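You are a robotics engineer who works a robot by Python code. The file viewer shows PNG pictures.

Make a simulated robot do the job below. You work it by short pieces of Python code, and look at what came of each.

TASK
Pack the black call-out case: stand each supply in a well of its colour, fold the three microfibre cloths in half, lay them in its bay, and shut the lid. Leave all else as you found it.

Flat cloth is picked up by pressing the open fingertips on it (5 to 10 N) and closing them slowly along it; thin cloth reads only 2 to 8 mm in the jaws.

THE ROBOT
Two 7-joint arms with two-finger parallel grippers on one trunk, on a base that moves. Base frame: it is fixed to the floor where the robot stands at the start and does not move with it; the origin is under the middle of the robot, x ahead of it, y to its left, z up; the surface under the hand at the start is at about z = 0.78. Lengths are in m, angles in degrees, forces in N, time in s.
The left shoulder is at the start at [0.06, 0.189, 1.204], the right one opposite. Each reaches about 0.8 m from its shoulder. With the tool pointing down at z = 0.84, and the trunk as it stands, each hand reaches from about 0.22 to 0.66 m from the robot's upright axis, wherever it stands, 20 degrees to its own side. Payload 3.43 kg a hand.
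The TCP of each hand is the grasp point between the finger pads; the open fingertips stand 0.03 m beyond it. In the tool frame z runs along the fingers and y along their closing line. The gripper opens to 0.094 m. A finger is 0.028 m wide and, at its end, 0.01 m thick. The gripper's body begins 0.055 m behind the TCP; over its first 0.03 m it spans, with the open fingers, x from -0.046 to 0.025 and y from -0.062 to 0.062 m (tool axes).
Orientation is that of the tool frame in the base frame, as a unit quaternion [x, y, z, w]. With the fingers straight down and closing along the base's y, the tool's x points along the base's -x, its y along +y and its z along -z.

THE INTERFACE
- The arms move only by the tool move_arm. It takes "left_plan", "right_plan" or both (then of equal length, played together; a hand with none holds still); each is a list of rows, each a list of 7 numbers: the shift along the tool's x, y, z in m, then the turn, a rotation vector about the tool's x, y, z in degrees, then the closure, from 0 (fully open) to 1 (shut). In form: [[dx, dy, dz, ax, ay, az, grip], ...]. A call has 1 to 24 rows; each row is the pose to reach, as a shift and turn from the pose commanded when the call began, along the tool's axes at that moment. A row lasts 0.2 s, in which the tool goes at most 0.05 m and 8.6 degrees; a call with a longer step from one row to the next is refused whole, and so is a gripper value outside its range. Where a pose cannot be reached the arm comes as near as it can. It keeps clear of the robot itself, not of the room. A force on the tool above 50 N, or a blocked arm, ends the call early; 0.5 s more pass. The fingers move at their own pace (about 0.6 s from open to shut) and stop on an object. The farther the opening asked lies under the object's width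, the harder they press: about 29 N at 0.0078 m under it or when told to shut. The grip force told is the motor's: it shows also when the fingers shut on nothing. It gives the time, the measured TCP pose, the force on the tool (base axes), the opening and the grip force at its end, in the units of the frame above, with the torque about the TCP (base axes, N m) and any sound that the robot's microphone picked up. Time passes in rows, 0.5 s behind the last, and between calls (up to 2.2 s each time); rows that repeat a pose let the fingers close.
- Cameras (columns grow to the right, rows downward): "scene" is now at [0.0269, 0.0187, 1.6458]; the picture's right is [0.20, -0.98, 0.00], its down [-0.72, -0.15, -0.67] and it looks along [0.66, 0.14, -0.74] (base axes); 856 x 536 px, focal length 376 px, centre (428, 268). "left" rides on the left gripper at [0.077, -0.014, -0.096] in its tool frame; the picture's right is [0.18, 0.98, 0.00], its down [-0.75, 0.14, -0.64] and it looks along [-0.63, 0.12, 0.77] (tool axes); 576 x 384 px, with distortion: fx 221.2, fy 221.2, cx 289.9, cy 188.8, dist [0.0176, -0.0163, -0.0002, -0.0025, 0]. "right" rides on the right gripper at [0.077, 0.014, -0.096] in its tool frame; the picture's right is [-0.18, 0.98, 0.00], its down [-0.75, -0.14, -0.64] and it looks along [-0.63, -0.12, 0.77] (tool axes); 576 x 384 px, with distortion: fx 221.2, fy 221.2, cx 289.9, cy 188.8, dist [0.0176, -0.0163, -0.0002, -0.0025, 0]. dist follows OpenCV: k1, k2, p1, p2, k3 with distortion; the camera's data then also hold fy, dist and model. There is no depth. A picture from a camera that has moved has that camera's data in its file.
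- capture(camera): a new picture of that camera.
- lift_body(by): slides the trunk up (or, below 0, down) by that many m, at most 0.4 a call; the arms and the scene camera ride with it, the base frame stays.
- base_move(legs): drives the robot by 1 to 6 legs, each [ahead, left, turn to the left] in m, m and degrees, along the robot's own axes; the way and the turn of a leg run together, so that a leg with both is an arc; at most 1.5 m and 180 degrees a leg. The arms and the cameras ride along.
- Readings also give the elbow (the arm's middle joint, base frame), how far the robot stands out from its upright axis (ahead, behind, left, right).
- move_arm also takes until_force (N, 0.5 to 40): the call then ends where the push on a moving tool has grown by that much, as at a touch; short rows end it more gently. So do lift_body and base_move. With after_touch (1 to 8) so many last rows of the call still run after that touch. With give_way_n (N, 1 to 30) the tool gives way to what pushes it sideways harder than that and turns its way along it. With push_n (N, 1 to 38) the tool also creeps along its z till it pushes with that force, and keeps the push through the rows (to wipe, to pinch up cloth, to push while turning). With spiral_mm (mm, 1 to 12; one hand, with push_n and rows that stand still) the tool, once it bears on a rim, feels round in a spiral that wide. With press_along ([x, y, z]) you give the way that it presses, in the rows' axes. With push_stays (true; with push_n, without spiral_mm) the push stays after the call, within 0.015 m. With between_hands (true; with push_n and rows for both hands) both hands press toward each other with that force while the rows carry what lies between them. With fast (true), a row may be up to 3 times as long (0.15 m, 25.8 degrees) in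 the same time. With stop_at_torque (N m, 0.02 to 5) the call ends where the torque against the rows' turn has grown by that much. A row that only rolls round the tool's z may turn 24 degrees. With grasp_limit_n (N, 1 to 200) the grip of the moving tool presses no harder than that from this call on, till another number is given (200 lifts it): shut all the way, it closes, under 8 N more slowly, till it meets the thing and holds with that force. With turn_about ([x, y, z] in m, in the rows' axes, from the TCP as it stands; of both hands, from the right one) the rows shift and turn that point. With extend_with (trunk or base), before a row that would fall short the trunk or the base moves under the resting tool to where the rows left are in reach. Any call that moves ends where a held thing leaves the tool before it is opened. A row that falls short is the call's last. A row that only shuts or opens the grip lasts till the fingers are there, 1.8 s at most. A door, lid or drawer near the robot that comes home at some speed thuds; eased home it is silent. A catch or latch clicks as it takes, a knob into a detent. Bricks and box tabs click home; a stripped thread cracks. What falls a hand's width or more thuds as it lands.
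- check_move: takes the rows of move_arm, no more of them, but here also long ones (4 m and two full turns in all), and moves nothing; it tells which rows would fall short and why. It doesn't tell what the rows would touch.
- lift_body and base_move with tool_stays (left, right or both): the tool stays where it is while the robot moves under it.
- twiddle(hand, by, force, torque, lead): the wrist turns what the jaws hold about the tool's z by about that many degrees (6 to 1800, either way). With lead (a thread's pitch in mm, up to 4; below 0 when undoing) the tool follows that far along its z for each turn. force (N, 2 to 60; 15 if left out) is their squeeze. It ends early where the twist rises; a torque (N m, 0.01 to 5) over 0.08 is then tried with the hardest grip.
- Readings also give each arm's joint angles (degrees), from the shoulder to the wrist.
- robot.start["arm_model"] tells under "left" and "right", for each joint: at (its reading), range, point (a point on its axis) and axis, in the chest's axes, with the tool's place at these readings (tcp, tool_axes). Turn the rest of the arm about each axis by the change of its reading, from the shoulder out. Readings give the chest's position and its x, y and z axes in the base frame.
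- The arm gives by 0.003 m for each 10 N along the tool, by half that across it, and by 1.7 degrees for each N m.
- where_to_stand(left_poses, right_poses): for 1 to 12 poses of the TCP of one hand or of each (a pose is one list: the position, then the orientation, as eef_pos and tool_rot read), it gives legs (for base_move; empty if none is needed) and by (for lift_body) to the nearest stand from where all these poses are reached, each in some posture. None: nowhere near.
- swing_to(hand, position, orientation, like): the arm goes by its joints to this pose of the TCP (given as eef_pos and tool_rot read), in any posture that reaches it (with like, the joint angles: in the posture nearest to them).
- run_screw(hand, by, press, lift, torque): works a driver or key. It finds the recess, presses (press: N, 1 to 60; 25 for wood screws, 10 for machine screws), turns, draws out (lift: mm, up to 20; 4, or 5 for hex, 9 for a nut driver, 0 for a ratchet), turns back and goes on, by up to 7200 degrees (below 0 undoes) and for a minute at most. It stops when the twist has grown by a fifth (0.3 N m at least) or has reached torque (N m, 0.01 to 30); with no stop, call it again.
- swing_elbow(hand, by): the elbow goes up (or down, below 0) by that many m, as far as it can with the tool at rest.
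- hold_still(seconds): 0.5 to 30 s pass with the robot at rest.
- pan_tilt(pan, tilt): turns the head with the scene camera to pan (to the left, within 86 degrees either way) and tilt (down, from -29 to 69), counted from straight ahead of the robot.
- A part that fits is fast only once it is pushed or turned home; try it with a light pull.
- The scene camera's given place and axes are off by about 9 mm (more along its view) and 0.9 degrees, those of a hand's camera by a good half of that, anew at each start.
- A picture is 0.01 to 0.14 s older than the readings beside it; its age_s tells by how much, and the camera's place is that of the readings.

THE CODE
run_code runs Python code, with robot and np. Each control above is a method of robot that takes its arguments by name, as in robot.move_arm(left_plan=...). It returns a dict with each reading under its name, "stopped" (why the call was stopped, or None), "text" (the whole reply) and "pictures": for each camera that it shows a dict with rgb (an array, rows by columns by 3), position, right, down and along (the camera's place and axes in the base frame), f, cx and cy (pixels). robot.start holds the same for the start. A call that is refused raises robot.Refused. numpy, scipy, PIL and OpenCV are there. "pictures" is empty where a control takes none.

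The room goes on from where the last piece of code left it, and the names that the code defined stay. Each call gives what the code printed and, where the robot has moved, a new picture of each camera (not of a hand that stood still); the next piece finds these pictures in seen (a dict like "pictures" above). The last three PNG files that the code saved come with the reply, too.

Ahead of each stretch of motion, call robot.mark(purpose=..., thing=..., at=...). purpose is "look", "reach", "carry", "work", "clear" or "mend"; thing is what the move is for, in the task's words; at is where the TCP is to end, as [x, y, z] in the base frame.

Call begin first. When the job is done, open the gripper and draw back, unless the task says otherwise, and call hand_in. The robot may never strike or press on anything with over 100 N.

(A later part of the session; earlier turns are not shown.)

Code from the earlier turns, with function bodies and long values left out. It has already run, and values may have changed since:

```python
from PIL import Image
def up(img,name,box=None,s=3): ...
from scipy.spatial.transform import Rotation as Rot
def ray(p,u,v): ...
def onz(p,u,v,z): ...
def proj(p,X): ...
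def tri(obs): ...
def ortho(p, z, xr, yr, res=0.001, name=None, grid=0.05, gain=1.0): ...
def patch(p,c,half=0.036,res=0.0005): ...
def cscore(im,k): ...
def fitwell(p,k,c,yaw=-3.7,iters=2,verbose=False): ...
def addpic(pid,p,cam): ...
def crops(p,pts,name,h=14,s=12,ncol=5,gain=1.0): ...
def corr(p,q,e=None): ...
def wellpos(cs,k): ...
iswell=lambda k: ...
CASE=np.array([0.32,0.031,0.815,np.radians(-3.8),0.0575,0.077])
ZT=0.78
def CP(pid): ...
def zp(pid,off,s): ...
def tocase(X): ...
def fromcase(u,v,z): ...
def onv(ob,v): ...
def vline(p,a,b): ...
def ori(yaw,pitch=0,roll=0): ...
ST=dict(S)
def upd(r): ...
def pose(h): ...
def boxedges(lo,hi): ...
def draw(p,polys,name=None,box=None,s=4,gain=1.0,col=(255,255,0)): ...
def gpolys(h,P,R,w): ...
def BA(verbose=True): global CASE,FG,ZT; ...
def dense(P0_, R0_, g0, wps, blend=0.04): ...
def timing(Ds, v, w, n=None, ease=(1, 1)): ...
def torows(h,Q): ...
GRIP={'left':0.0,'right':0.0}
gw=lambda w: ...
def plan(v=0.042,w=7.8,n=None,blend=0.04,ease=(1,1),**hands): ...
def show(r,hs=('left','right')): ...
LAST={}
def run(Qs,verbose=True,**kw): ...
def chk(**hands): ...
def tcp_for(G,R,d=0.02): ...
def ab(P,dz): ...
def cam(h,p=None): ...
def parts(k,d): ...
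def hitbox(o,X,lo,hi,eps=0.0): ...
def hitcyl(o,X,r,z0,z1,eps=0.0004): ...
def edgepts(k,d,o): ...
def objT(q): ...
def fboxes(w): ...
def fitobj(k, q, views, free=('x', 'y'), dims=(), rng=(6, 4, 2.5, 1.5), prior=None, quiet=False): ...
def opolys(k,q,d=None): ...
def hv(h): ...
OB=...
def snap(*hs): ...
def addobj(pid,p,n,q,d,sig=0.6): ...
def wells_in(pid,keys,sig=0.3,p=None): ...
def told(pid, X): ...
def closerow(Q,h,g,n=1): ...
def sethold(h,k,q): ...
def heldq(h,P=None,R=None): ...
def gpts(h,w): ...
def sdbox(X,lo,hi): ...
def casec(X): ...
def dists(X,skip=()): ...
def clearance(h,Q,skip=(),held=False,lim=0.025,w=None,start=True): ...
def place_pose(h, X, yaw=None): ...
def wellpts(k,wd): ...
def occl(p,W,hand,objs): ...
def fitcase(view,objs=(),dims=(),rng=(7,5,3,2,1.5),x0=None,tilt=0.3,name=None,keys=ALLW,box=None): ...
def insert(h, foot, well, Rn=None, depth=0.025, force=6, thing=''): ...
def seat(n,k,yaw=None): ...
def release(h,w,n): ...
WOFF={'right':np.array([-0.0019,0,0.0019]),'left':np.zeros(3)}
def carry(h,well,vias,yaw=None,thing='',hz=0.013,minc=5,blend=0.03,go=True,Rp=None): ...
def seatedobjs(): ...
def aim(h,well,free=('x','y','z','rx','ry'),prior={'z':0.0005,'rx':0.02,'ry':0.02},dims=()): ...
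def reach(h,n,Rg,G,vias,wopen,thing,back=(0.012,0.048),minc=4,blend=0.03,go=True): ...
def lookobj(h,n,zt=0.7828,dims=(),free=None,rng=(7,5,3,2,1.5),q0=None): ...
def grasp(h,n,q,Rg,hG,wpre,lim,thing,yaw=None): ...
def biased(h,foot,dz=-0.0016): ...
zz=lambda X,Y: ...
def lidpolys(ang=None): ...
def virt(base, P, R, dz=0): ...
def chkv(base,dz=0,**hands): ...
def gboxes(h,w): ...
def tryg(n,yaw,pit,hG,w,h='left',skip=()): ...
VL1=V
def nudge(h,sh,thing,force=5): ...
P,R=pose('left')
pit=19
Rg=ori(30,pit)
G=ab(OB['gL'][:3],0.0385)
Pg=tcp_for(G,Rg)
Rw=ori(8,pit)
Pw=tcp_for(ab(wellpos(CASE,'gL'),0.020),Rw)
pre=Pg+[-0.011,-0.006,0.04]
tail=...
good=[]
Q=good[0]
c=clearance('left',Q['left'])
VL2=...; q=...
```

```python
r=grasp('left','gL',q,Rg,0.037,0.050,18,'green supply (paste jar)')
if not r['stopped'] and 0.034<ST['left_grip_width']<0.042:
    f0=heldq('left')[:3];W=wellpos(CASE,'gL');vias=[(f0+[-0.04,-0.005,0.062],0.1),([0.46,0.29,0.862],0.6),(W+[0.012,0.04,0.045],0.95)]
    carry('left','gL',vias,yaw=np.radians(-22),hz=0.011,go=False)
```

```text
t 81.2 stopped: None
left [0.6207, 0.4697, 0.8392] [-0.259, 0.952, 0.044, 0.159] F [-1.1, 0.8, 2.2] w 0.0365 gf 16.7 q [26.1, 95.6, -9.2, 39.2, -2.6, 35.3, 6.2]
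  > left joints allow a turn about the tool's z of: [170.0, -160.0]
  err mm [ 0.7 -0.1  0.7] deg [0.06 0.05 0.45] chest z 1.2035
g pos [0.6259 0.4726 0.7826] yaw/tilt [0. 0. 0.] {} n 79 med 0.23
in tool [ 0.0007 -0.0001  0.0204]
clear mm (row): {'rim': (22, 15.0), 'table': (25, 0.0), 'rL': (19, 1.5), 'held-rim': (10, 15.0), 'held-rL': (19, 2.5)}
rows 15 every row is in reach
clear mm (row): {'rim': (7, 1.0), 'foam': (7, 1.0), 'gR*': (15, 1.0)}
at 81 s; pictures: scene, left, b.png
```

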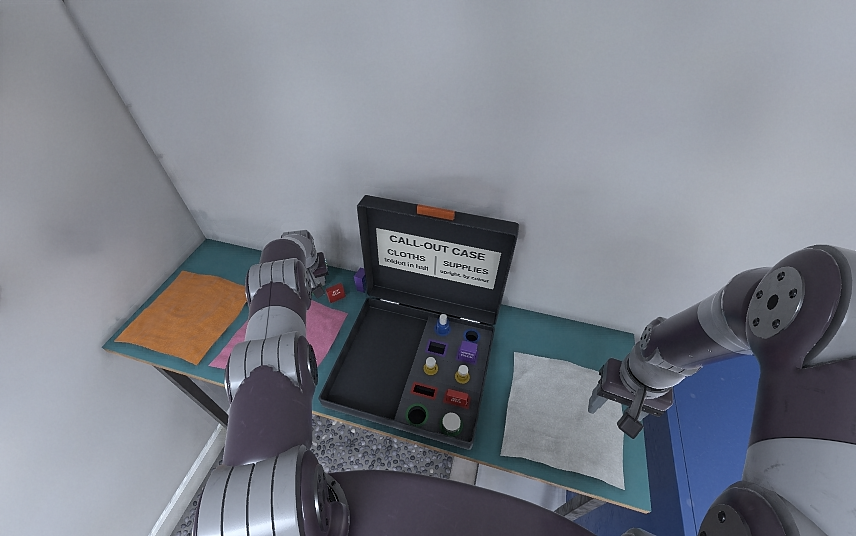

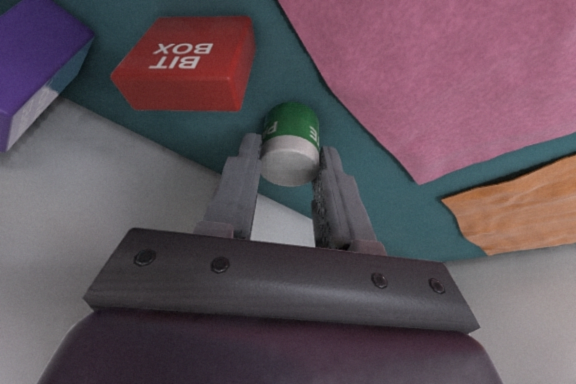

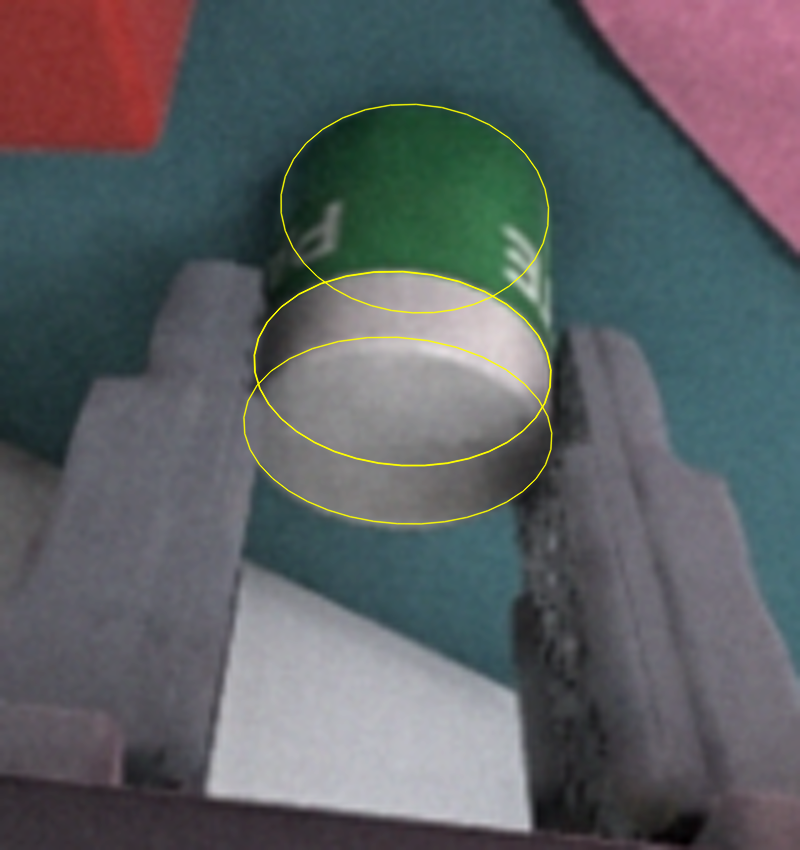

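```python
ok=carry('left','gL',vias,yaw=np.radians(-22),hz=0.010,thing='green supply (paste jar)')
if ok: qh,q0,WF=aim('left','gL')
```

```text
clear mm (row): {'rim': (21, 15.0), 'table': (25, 0.0), 'rL': (19, 1.5), 'held-rim': (10, 15.0), 'held-rL': (19, 2.5)}
rows 15 every row is in reach
clear mm (row): {'rim': (7, 1.0), 'foam': (7, 1.0), 'gR*': (15, 1.0)}
t 86.1 stopped: None
left [0.3216, 0.1047, 0.8736] [-0.071, 0.984, 0.015, 0.165] F [-0.3, -0.2, 0.0] w 0.0365 gf 17.3 q [-25.9, 39.7, 34.3, 123.4, 19.3, -34.7, 16.5]
  > left joints allow a turn about the tool's z of: [360.0, -10.0]
  err mm [-1.7  0.8 -1.1] deg [ 0.28 -0.04 -0.14] chest z 1.2035
g pos [0.3265 0.1056 0.8184] yaw/tilt [-22.1   0.7  -0.3] {} n 78 med 0.21
  carried [0.3275 0.1057 0.817 ] [-22.1   0.3  -0. ]
case offset mm [ 1.2 -2.1 -0.2] deg [-0.44 -0.04 -0.32] n 71 med 0.21 {}
well [0.3302 0.1033 0.8064] yaw -4.208948214779227 foot-well mm [-3.8  2.3 12. ] [-2.7  2.5 10.7]
at 86 s; pictures: scene, left, a.png
```

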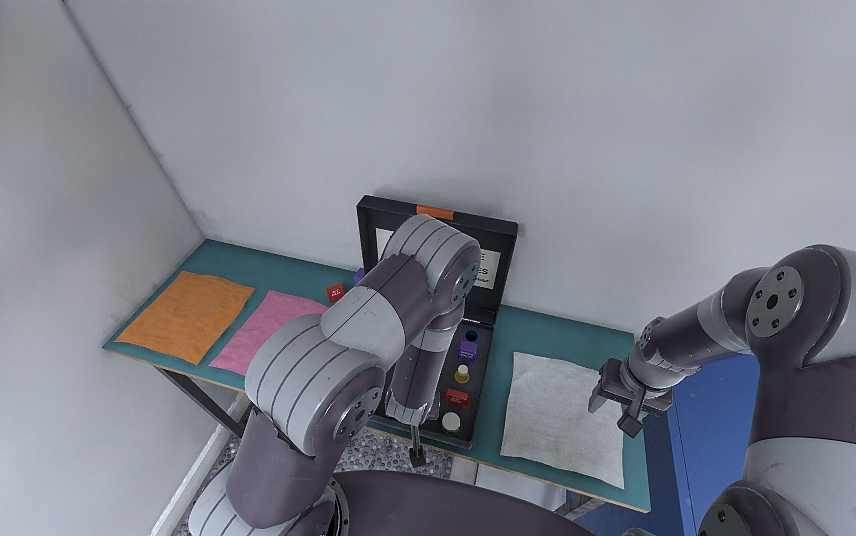

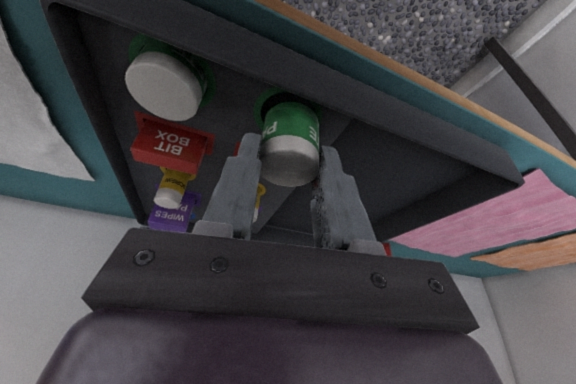

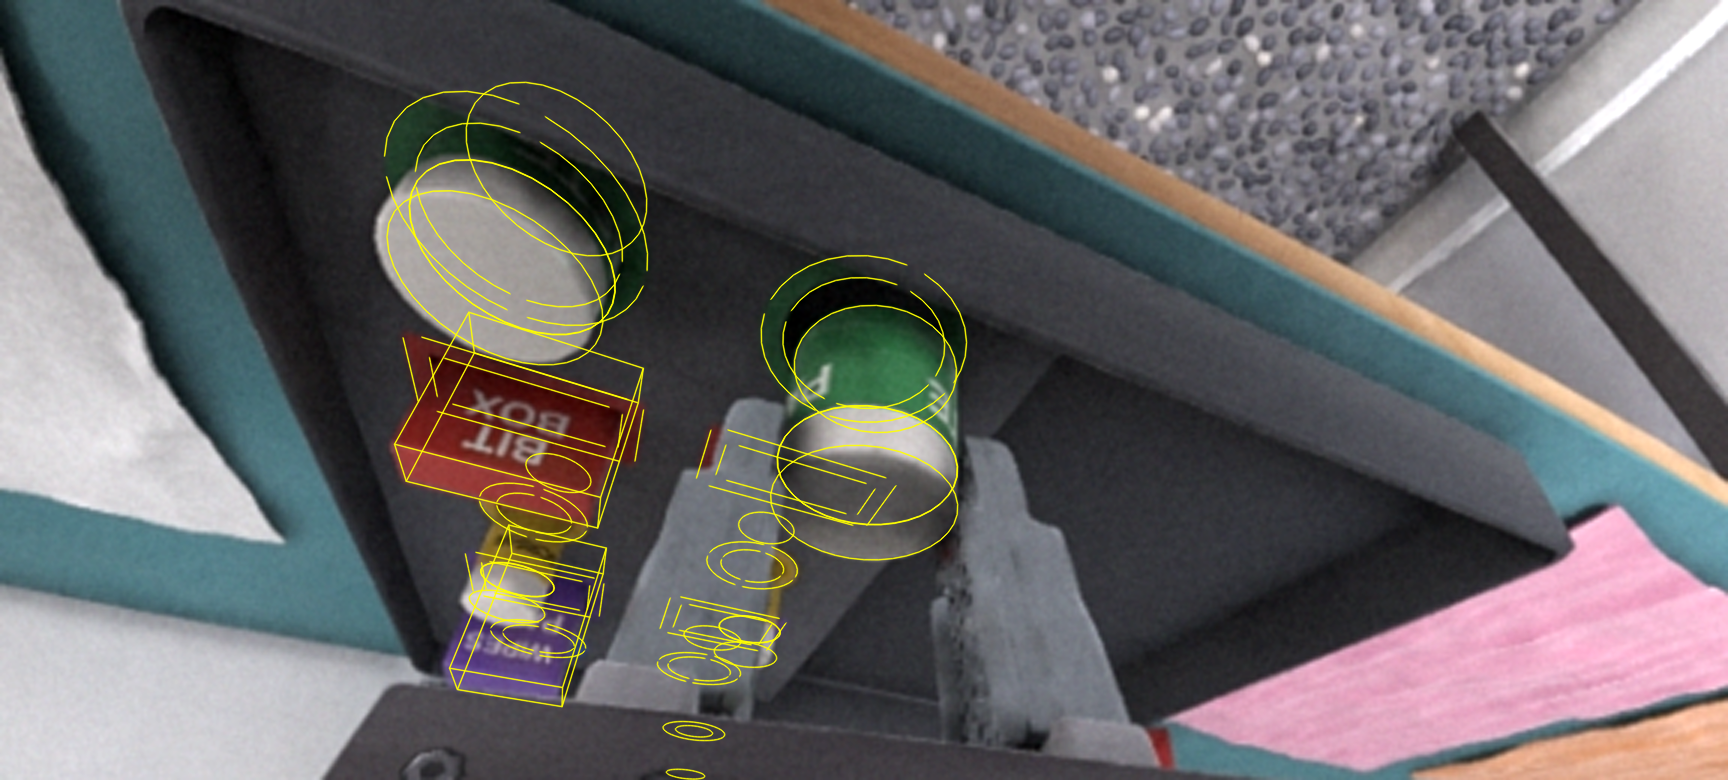

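```python
V=hv('left')
for tl in(0.1,0.3,1.0):
    W2=fitcase(V,[('g',qh)]+seatedobjs(),x0=WF['x'],tilt=tl,rng=(3,2,1.5));print(tl,W2['gL'],W2['gR'])
qq,_=fitobj('g',OB['gR*']+[0,-0.002,0,0,0,0],[V],free=('x','y','z'),rng=(3,2,1.5));print('well z from jar',qq[2]+0.0195)
qq2,_=fitobj('r',OB['rR*']+[0,-0.002,0,0,0,0],[V],free=('x','y','z'),rng=(3,2,1.5));print('well z from box',qq2[2]+0.0195)
im=dict(V[0]);im['rgb']=(255*(V[0]['rgb']/255.)**0.55).astype(np.uint8)
th=np.linspace(0,2*np.pi,50)
pol=[WF[k]+np.c_[r_*np.cos(th),r_*np.sin(th),0*th] for k in('gL','gR') for r_ in(0.02,0.0253)]
a=draw(im,pol+opolys('g',qq),None,(115,20,335,140),7);b=draw(im,[],None,(115,20,335,140),7);Image.fromarray(np.vstack([a,b])).save('a.png')
```

```text
case offset mm [ 1.3 -2.1 -0.3] deg [-0.49 -0.   -0.34] n 71 med 0.22 {}
0.1 [0.3303 0.1033 0.8063] [0.3246 0.026  0.807 ]
case offset mm [ 1.4 -2.1 -0.3] deg [-0.48 -0.05 -0.32] n 71 med 0.24 {}
0.3 [0.3303 0.1032 0.8062] [0.3247 0.026  0.8069]
case offset mm [ 1.3 -2.1 -0.4] deg [-0.51 -0.14 -0.33] n 72 med 0.24 {}
1.0 [0.3303 0.1033 0.8061] [0.3246 0.026  0.8068]
g pos [0.3225 0.0269 0.7899] yaw/tilt [86.1  0.   0. ] {} n 102 med 0.24
well z from jar 0.809422689695218
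r pos [0.3817 0.0225 0.7876] yaw/tilt [86.1  0.   0. ] {} n 61 med 0.26
well z from box 0.8071250383707933
at 86 s; pictures: a.png
```

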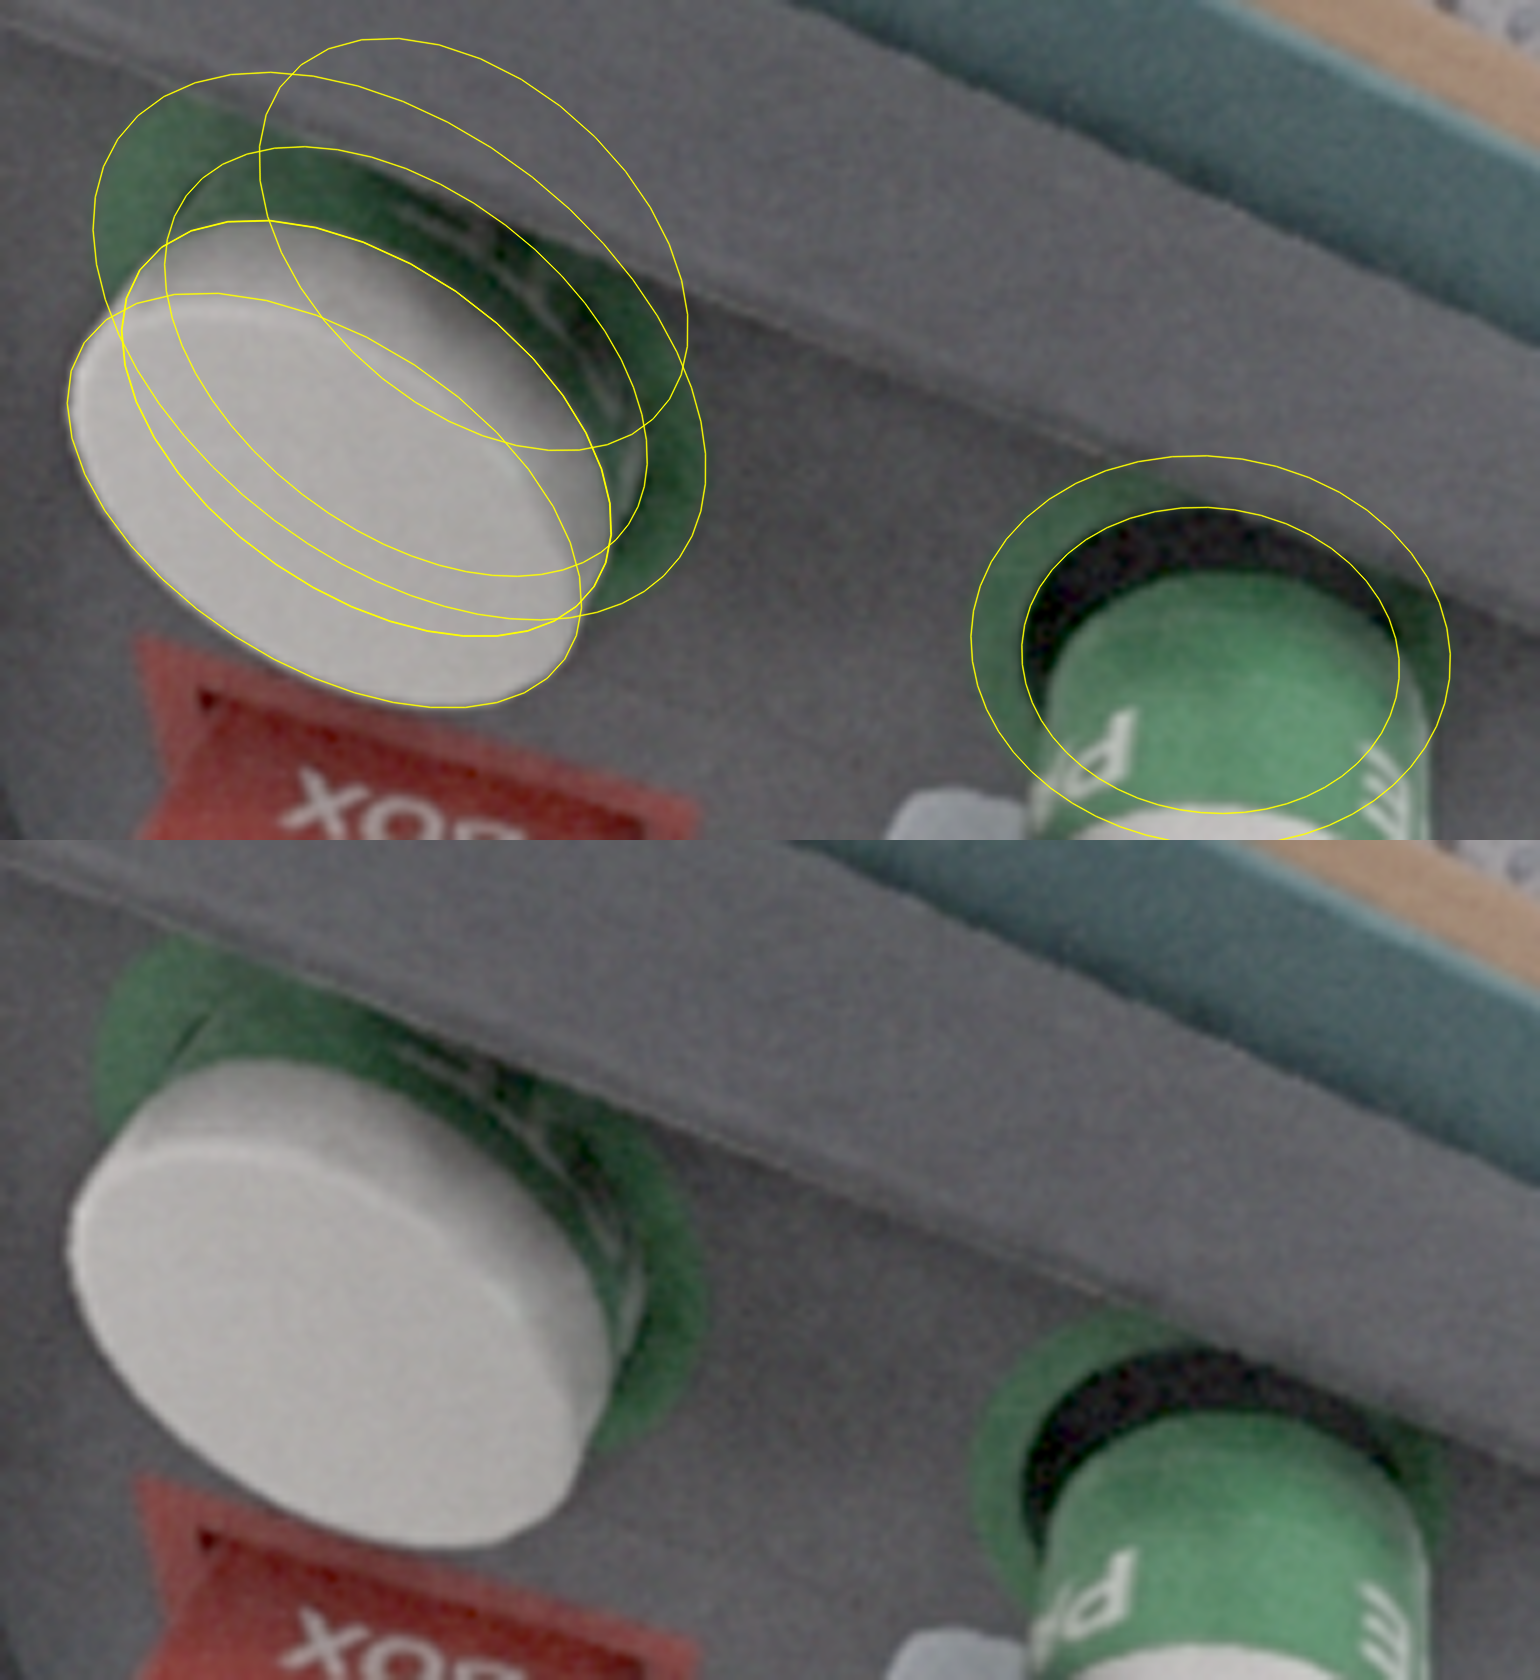

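```python
d=insert('left',WF['gL']+np.array([-0.0009,0.0024,0.0096]),WF['gL'],force=5,depth=0.023,thing='green supply (paste jar)')
snap('left');up((255*(LAST['left']['rgb']/255.)**0.55).astype(np.uint8),'a.png',(240,75,340,160),10)
```

```text
t 88.2 stopped: stopped in row 5 (left hand): the force on the tool changed by as much as was asked; the commanded pose now lies on the row's line, as far along as the tool got
left [0.3222, 0.1025, 0.8446] [-0.071, 0.984, 0.015, 0.165] F [1.4, 0.1, -0.3] w 0.0367 gf 16.5 q [-26.4, 45.2, 36.1, 118.2, 18.7, -36.8, 18.0]
  > left joints allow a turn about the tool's z of: [190.0, -160.0]
  > stopped in row 5 (left hand): the force on the tool changed by as much as was asked; the commanded pose now lies on the row's line, as far along as the tool got
  err mm [-0.3  0.2  3.6] deg [0. 0. 0.] chest z 1.2035
depth in well mm 19.4
at 88 s; pictures: scene, left, a.png
```

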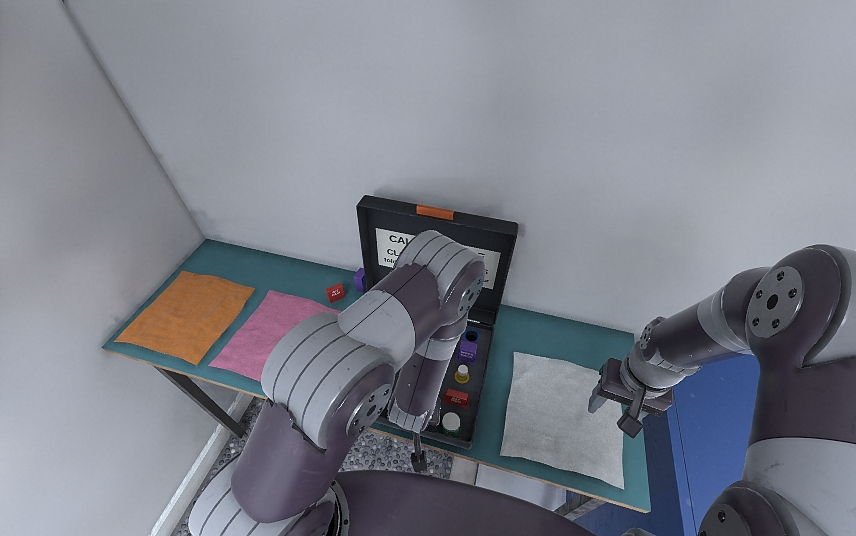

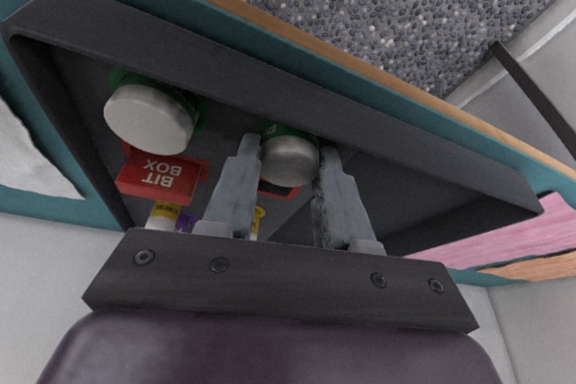

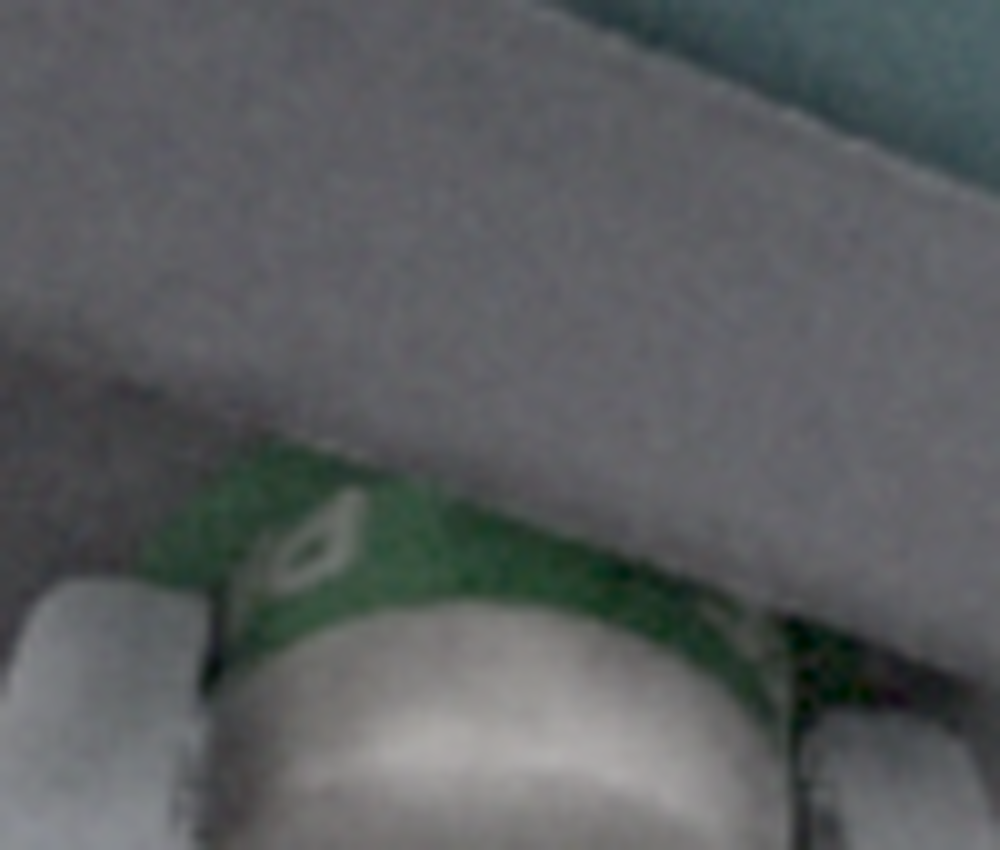

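```python
seat('gL*','gL')
release('left',0.050,'green supply (paste jar)')
ps=cam('scene',seen['scene']);print('left leg foot',onz(ps,240,436,0),tocase(onz(ps,240,436,0)),tocase(onz(ps,245,431,0)),'hand cam',tocase(onz(V[0],490,40,0)))
for n in('rL','pL'):
    k=n[0];OB[n]=fitobj(k,OB[n],[(VL1[0],VL1[1]),VL2],free=('x','y','z','yaw'),rng=(5,3,2,1.5))[0];OB[n][2]=ZT
def seq(Gs):
    L=[]
    for G,R,up_ in Gs:
        P=tcp_for(G,R);L+=[(ab(P,up_),R),(P,R),(ab(P,up_),R)]
    return L
Gr=ab(OB['rL'][:3],0.039);Gp=ab(OB['pL'][:3],0.041);Gb=ab(OB['bL2'][:3],0.062)
for base in ((0.08,0.12,0),(0.10,0.12,0),(0.08,0.2,0),(0.10,0.2,0),(0.10,0.2,-10),(0.12,0.16,0)):
    print('base',base)
    for nm,Gs in [('red',[(Gr,ori(-46.5,12),0.06),(ab(wellpos(CASE,'rL'),0.02),ori(-94,12),0.07)]),('purple',[(Gp,ori(-96,18),0.07),(ab(wellpos(CASE,'pL'),0.022),ori(-4,18),0.07)]),('blue',[(Gb,ori(-85,38),0.01),(ab(wellpos(CASE,'bR'),0.043),ori(-4,38),0.07)])]:
        print('  ',nm,[chkv(base,left=[(np.array([0.33+base[0],0.3+base[1],0.95]),ori(-30,10))]+seq([g]))[:110] for g in Gs])
```

```text
open 0.0497 [-0.1, -0.2, 0.3]
left leg foot [0.3808 0.887  0.    ] [-0.0013  0.8607  0.    ] [0.022  0.8524 0.    ] hand cam [0.0065 0.8441 0.    ]
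r pos [0.612  0.4048 0.7809] yaw/tilt [-45.7   0.    0. ] {} n 128 med 0.47
p pos [0.6654 0.3443 0.7824] yaw/tilt [-8.7  0.   0. ] {} n 106 med 0.32
base (0.08, 0.12, 0)
   red ['every row is in reach', 'every row is in reach']
   purple ['every row is in reach', 'every row is in reach']
   blue ['every row is in reach', 'every row is in reach']
base (0.1, 0.12, 0)
   red ['every row is in reach', 'every row is in reach']
   purple ['every row is in reach', 'every row is in reach']
   blue ['every row is in reach', 'every row is in reach']
base (0.08, 0.2, 0)
   red ['every row is in reach', 'every row is in reach']
   purple ['every row is in reach', 'every row is in reach']
   blue ['every row is in reach', 'left hand would fall short: row 2, 3, 4 (row 2: the arm would meet the other arm; short by 0.014 m and 1.0 deg']
base (0.1, 0.2, 0)
   red ['every row is in reach', 'every row is in reach']
   purple ['every row is in reach', 'every row is in reach']
   blue ['every row is in reach', 'left hand would fall short: row 2, 3, 4 (row 2: the arm would meet the other arm; short by 0.016 m and 1.0 deg']
base (0.1, 0.2, -10)
   red ['every row is in reach', 'every row is in reach']
   purple ['every row is in reach', 'every row is in reach']
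   blue ['every row is in reach', 'every row is in reach']
base (0.12, 0.16, 0)
   red ['every row is in reach', 'every row is in reach']
   purple ['every row is in reach', 'every row is in reach']
   blue ['every row is in reach', 'every row is in reach']
at 90 s; pictures: scene, left
```

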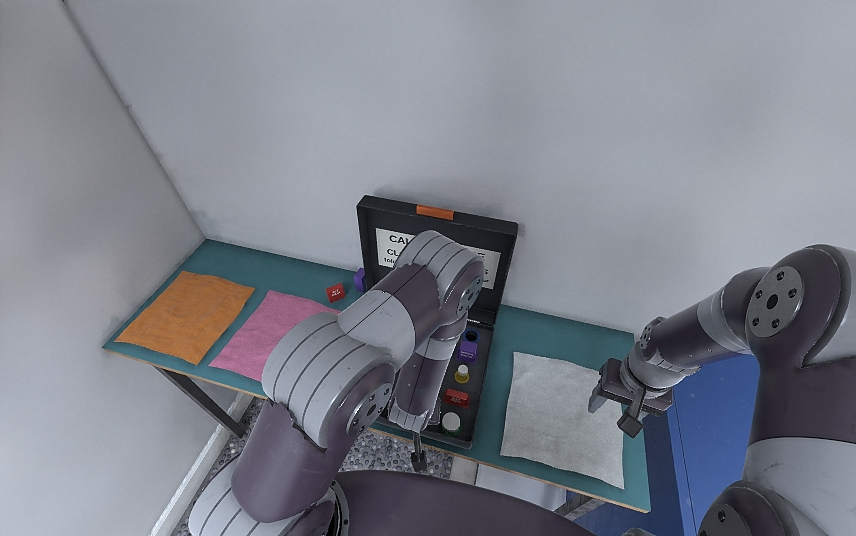

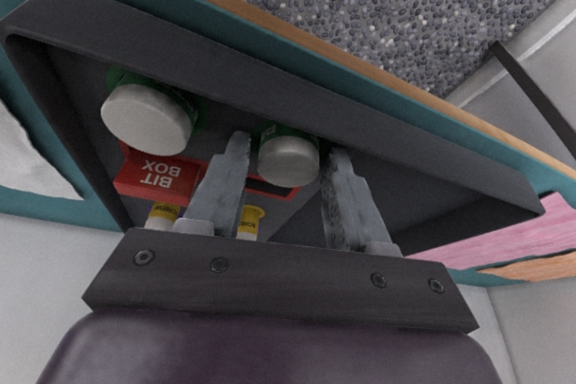

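```python
P,R=pose('left');g=GRIP['left']
for via in (ori(-15,16),ori(-30,16),ori(0,10)):
    wps=[(P+[0,0,0.06],R,g),(np.array([0.385,0.20,0.935]),via,gw(0.04)),(np.array([0.45,0.28,0.94]),ori(-46,12),gw(0.032))]
    Q=plan(left=wps,blend=0.03);c=clearance('left',Q['left']);Rr_=ori(-46,12)
    t=chk(left=[(q[:3],Rot.from_quat(q[3:7])) for q in Q['left']]+[virt((0.09,0.13,0),tcp_for(Gr,Rr_),Rr_)]);print(len(Q['left']),t)
    if 'every' in t: break
if 'every' in t:
    robot.mark(purpose='reach',thing='red supply (bit box)',at=list(map(float,tcp_for(Gr,Rr_))));r=run(Q)
    r=upd(robot.base_move(legs=[[0.09,0.13,0]]));show(r);print(r['robot x, y, heading'],r['stands out'],r['chest position'])
```

```text
clear mm (row): {'rim': (5, 0.0), 'foam': (4, 0.0), 'gR*': (13, 0.0), 'gL*': (5, 0.0)}
10 every row is in reach
t 92.7 stopped: None
left [0.4491, 0.2804, 0.9396] [0.387, 0.916, -0.042, 0.1] F [0.0, 0.2, 0.3] w 0.0326 gf 0.1 q [19.0, 55.3, -12.9, 120.2, -136.5, -16.4, 73.4]
  > left joints allow a turn about the tool's z of: [250.0, -90.0]
  err mm [-0.9  0.4 -0.4] deg [-0.3  -0.33  0.2 ] chest z 1.2034
t 94.5 stopped: None
left [0.5408, 0.4087, 0.9387] [0.386, 0.916, -0.043, 0.099] F [0.0, 0.0, 0.3] w 0.0326 gf 0.0 q [19.0, 55.3, -12.9, 120.1, -136.5, -16.5, 73.4]
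right [0.4424, -0.122, 0.9884] [0.088, 0.996, 0.0, -0.001] F [0.2, -0.2, 0.2] w 0.0497 gf 0.0 q [12.0, 5.2, 47.0, 105.7, 0.2, 22.1, -1.9]
[0.0888, 0.125, 0.3] [0.49, 0.26, 0.36, 0.3] [0.0939, 0.1275, 1.2033]
at 95 s; pictures: scene, right, left
```

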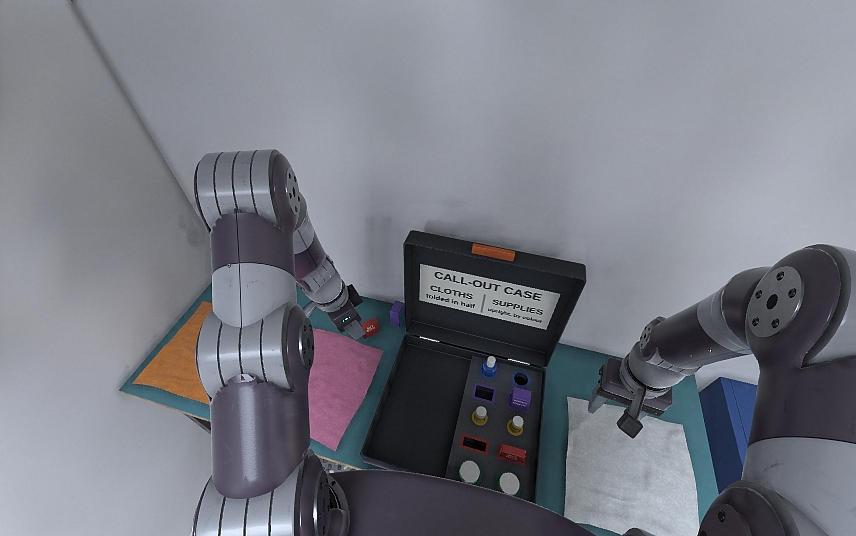

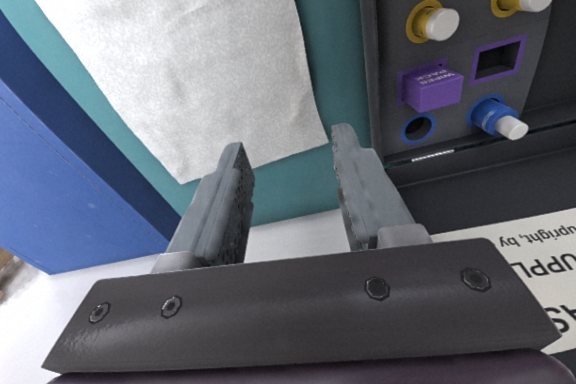

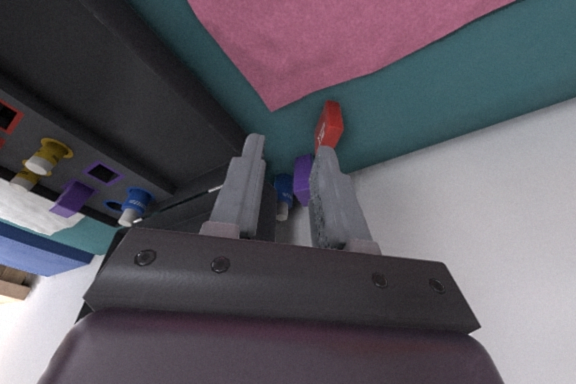

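```python
snap('left','right','scene')
WFr=fitcase(hv('right'),seatedobjs());WFl=fitcase(hv('left'),seatedobjs())
qr=fitobj('r',OB['rL'],[hv('left')],free=('x','y','yaw'))[0];qb=fitobj('b',OB['bL2'],[hv('left')],free=('x','y'),rng=(4,2,1.5))[0];print(tocase(qb[:3]));VL3=hv('left')
draw(cam('left'),opolys('r',qr)+opolys('b',qb)+lidpolys(),'b.png',(230,90,360,240),8,2.0)
Rr_=ori(np.degrees(OB['rL'][3]),12)
ok=reach('left','rL',Rr_,ab(np.r_[qr[:2],0.7826],0.039),[],0.032,'red supply (bit box)',back=(0.008,0.04))
if ok: q=lookobj('left','rL',zt=0.7826,q0=qr);VL4=hv('left')
```

```text
case offset mm [-1.9 -1.4  0.3] deg [-0.    0.    0.12] n 236 med 0.24 {}
case offset mm [-0.4 -0.7 -1.6] deg [ 0.03 -0.   -0.14] n 236 med 0.26 {}
r pos [0.6135 0.4053 0.7814] yaw/tilt [-41.2   0.    0. ] {} n 50 med 0.31
b pos [0.6754 0.2939 0.7814] yaw/tilt [0. 0. 0.] {} n 114 med 0.26
[0.3328 0.289  0.7814]
clear mm (row): {'rL': (21, 4.0)}
rows 4 every row is in reach
descent: clear mm (row): {'rL': (7, 1.0)}
t 95.7 stopped: None
left [0.605, 0.4132, 0.8815] [0.386, 0.917, -0.04, 0.095] F [0.0, -0.2, 0.3] w 0.0326 gf 0.0 q [16.7, 70.0, -13.5, 99.6, -149.4, -21.0, 89.1]
  > left joints allow a turn about the tool's z of: [260.0, -80.0]
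  err mm [-0.  -0.8  0.3] deg [0.12 0.12 0.01] chest z 1.2038
r pos [0.6115 0.4043 0.7826] yaw/tilt [-47.9   0.    0. ] {} n 84 med 0.31
r pos [0.6114 0.4046 0.7826] yaw/tilt [-47.4   0.    0. ] {'a': 0.0227, 'b': 0.0079, 'H': 0.0472} n 92 med 0.22
at 96 s; pictures: scene, left, b.png, a.png
```

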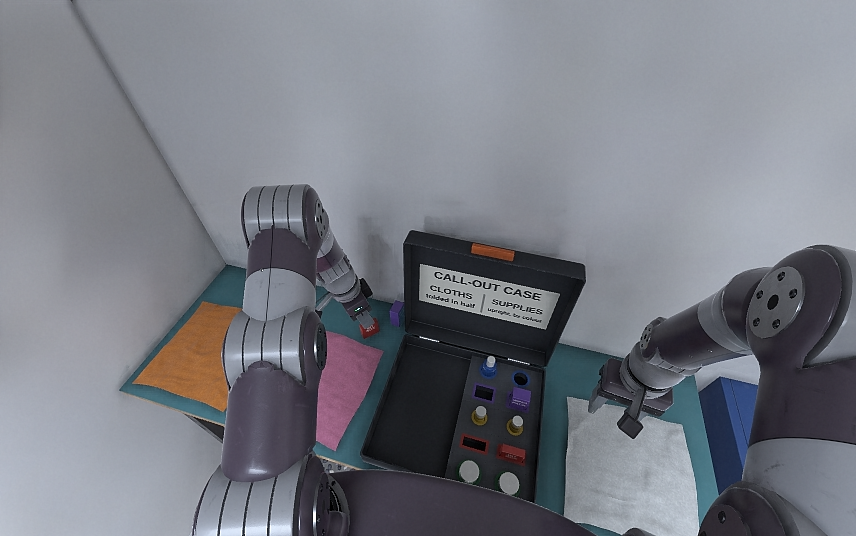

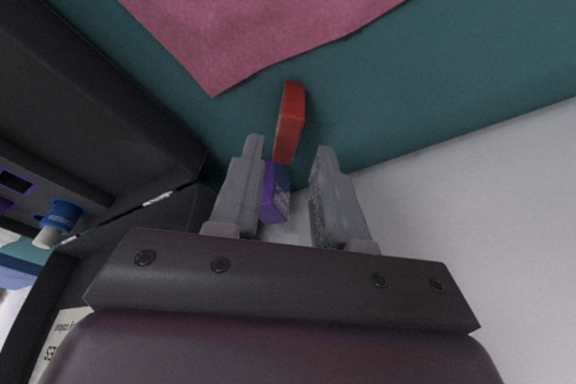

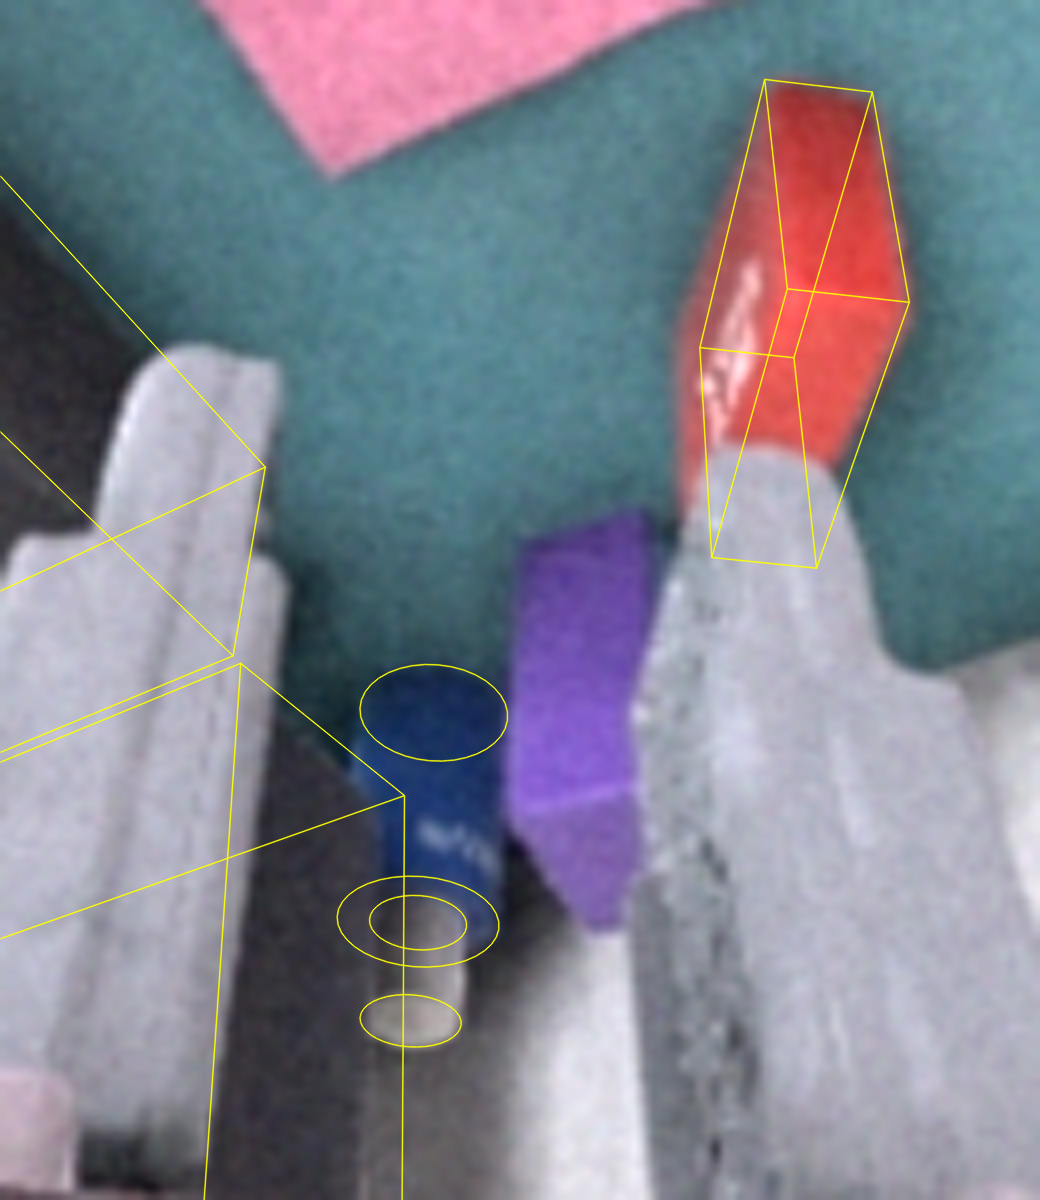

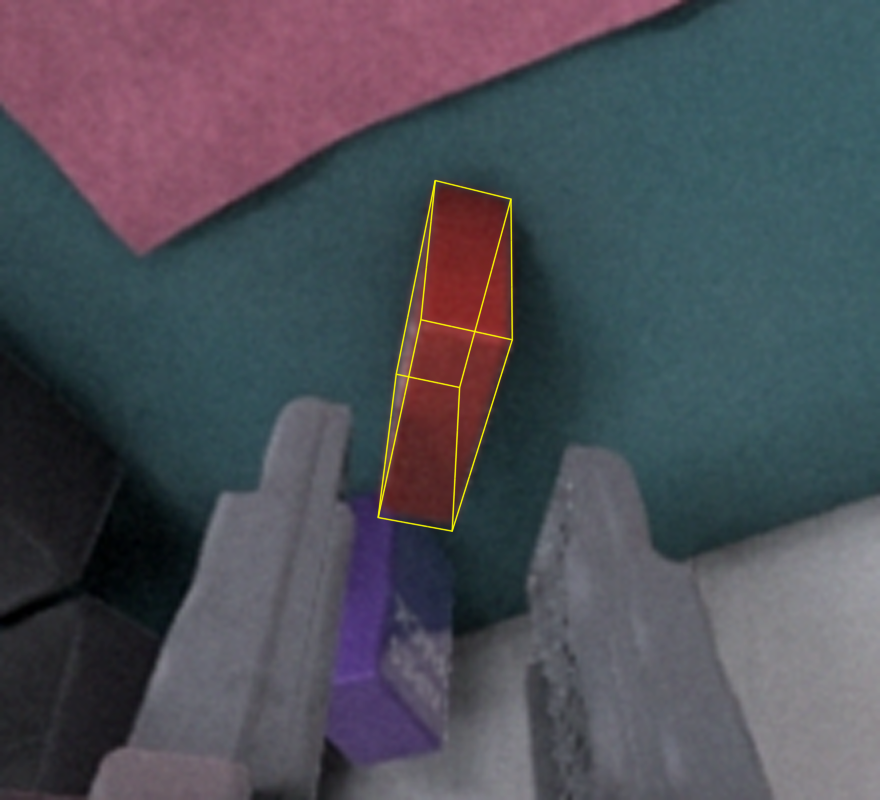

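```python
Rr_=ori(-47,12)
r=grasp('left','rL',q,Rr_,0.039,0.028,14,'red supply (bit box)',yaw=np.radians(-47))
if not r['stopped'] and 0.012<ST['left_grip_width']<0.02:
    f0=heldq('left')[:3];W=wellpos(CASE,'rL');WOFF['left']=np.array([-0.0005,-0.001,0.001])
    vias=[(f0+[-0.03,0.004,0.062],0.1),([0.47,0.28,0.86],0.6),(W+[0.0,0.03,0.045],0.97)]
    carry('left','rL',vias,yaw=CASE[3]-np.pi/2,hz=0.010,go=False)
```

```text
t 97.2 stopped: None
left [0.6078, 0.4071, 0.8414] [0.395, 0.912, -0.044, 0.098] F [0.2, -0.2, 0.7] w 0.0156 gf 8.9 q [16.1, 75.9, -12.0, 94.6, -144.8, -19.4, 83.9]
  > left joints allow a turn about the tool's z of: [260.0, -80.0]
  err mm [-0.8 -0.2  0.2] deg [-0.36 -0.11  0.15] chest z 1.2037
r pos [0.6109 0.403  0.7826] yaw/tilt [-47.   0.   0.] {} n 55 med 0.45
in tool [-0.0007 -0.0005  0.0204]
clear mm (row): {}
rows 13 every row is in reach
clear mm (row): {'foam': (9, 1.0), 'yL*': (15, 1.0), 'gL*': (13, 1.0)}
at 97 s; pictures: scene, left, b.png
```

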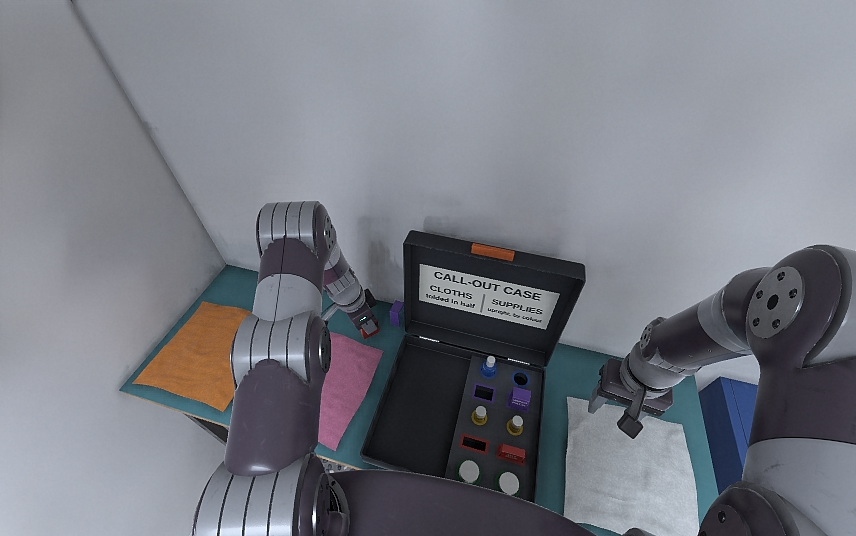

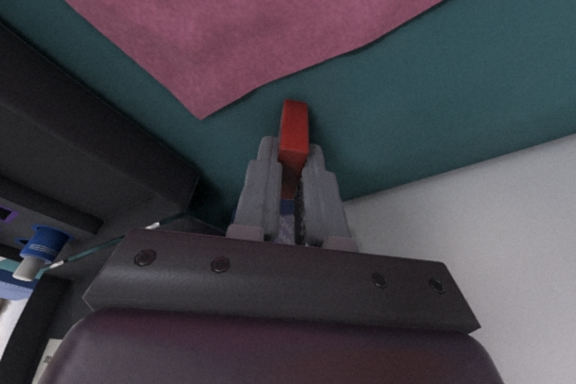

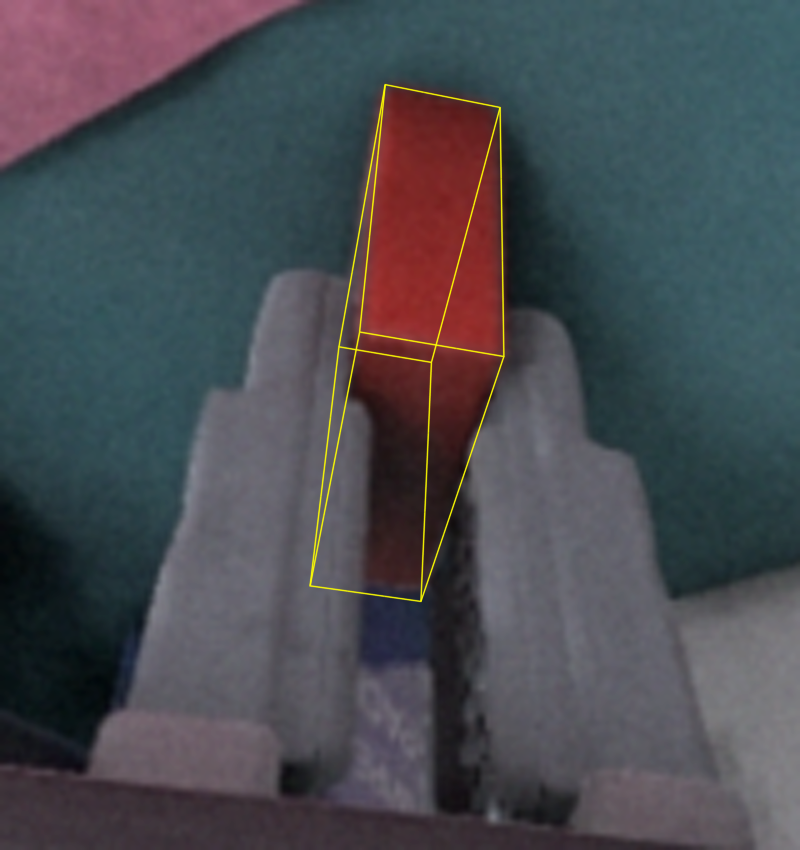

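```python
ok=carry('left','rL',vias,yaw=CASE[3]-np.pi/2,hz=0.009,thing='red supply (bit box)')
if ok:
    qh,q0,WF=aim('left','rL',free=('x','y','z'),prior={'z':0.0003})
    up((255*(LAST['left']['rgb']/255.)**0.6).astype(np.uint8),'b.png',(255,75,335,165),12)
```

```text
clear mm (row): {}
rows 13 every row is in reach
clear mm (row): {'foam': (9, 1.0), 'yL*': (15, 1.0), 'gL*': (13, 1.0)}
t 100.9 stopped: None
left [0.3857, 0.1062, 0.8739] [0.727, 0.678, -0.077, 0.071] F [-0.1, 0.0, -0.1] w 0.0151 gf 14.3 q [-35.1, 45.9, 20.1, 117.9, -46.0, -14.5, -13.4]
  > left joints allow a turn about the tool's z of: [260.0, -190.0]
  err mm [-1.   0.6 -1.4] deg [ 0.3  -0.12 -0.26] chest z 1.2033
r pos [0.385  0.1023 0.8151] yaw/tilt [-94.1   0.3  -0.1] {} n 47 med 0.22
  carried [0.3849 0.1015 0.8151] [-94.1   0.3  -0.1]
case offset mm [-0.1 -3.3 -0.2] deg [-0.01 -0.37 -0.07] n 239 med 0.25 {}
well [0.3863 0.0983 0.8063] yaw -3.9535043875825195 foot-well mm [-1.3  4.   8.8] [-1.3  3.2  8.8]
at 101 s; pictures: scene, left, a.png, b.png
```

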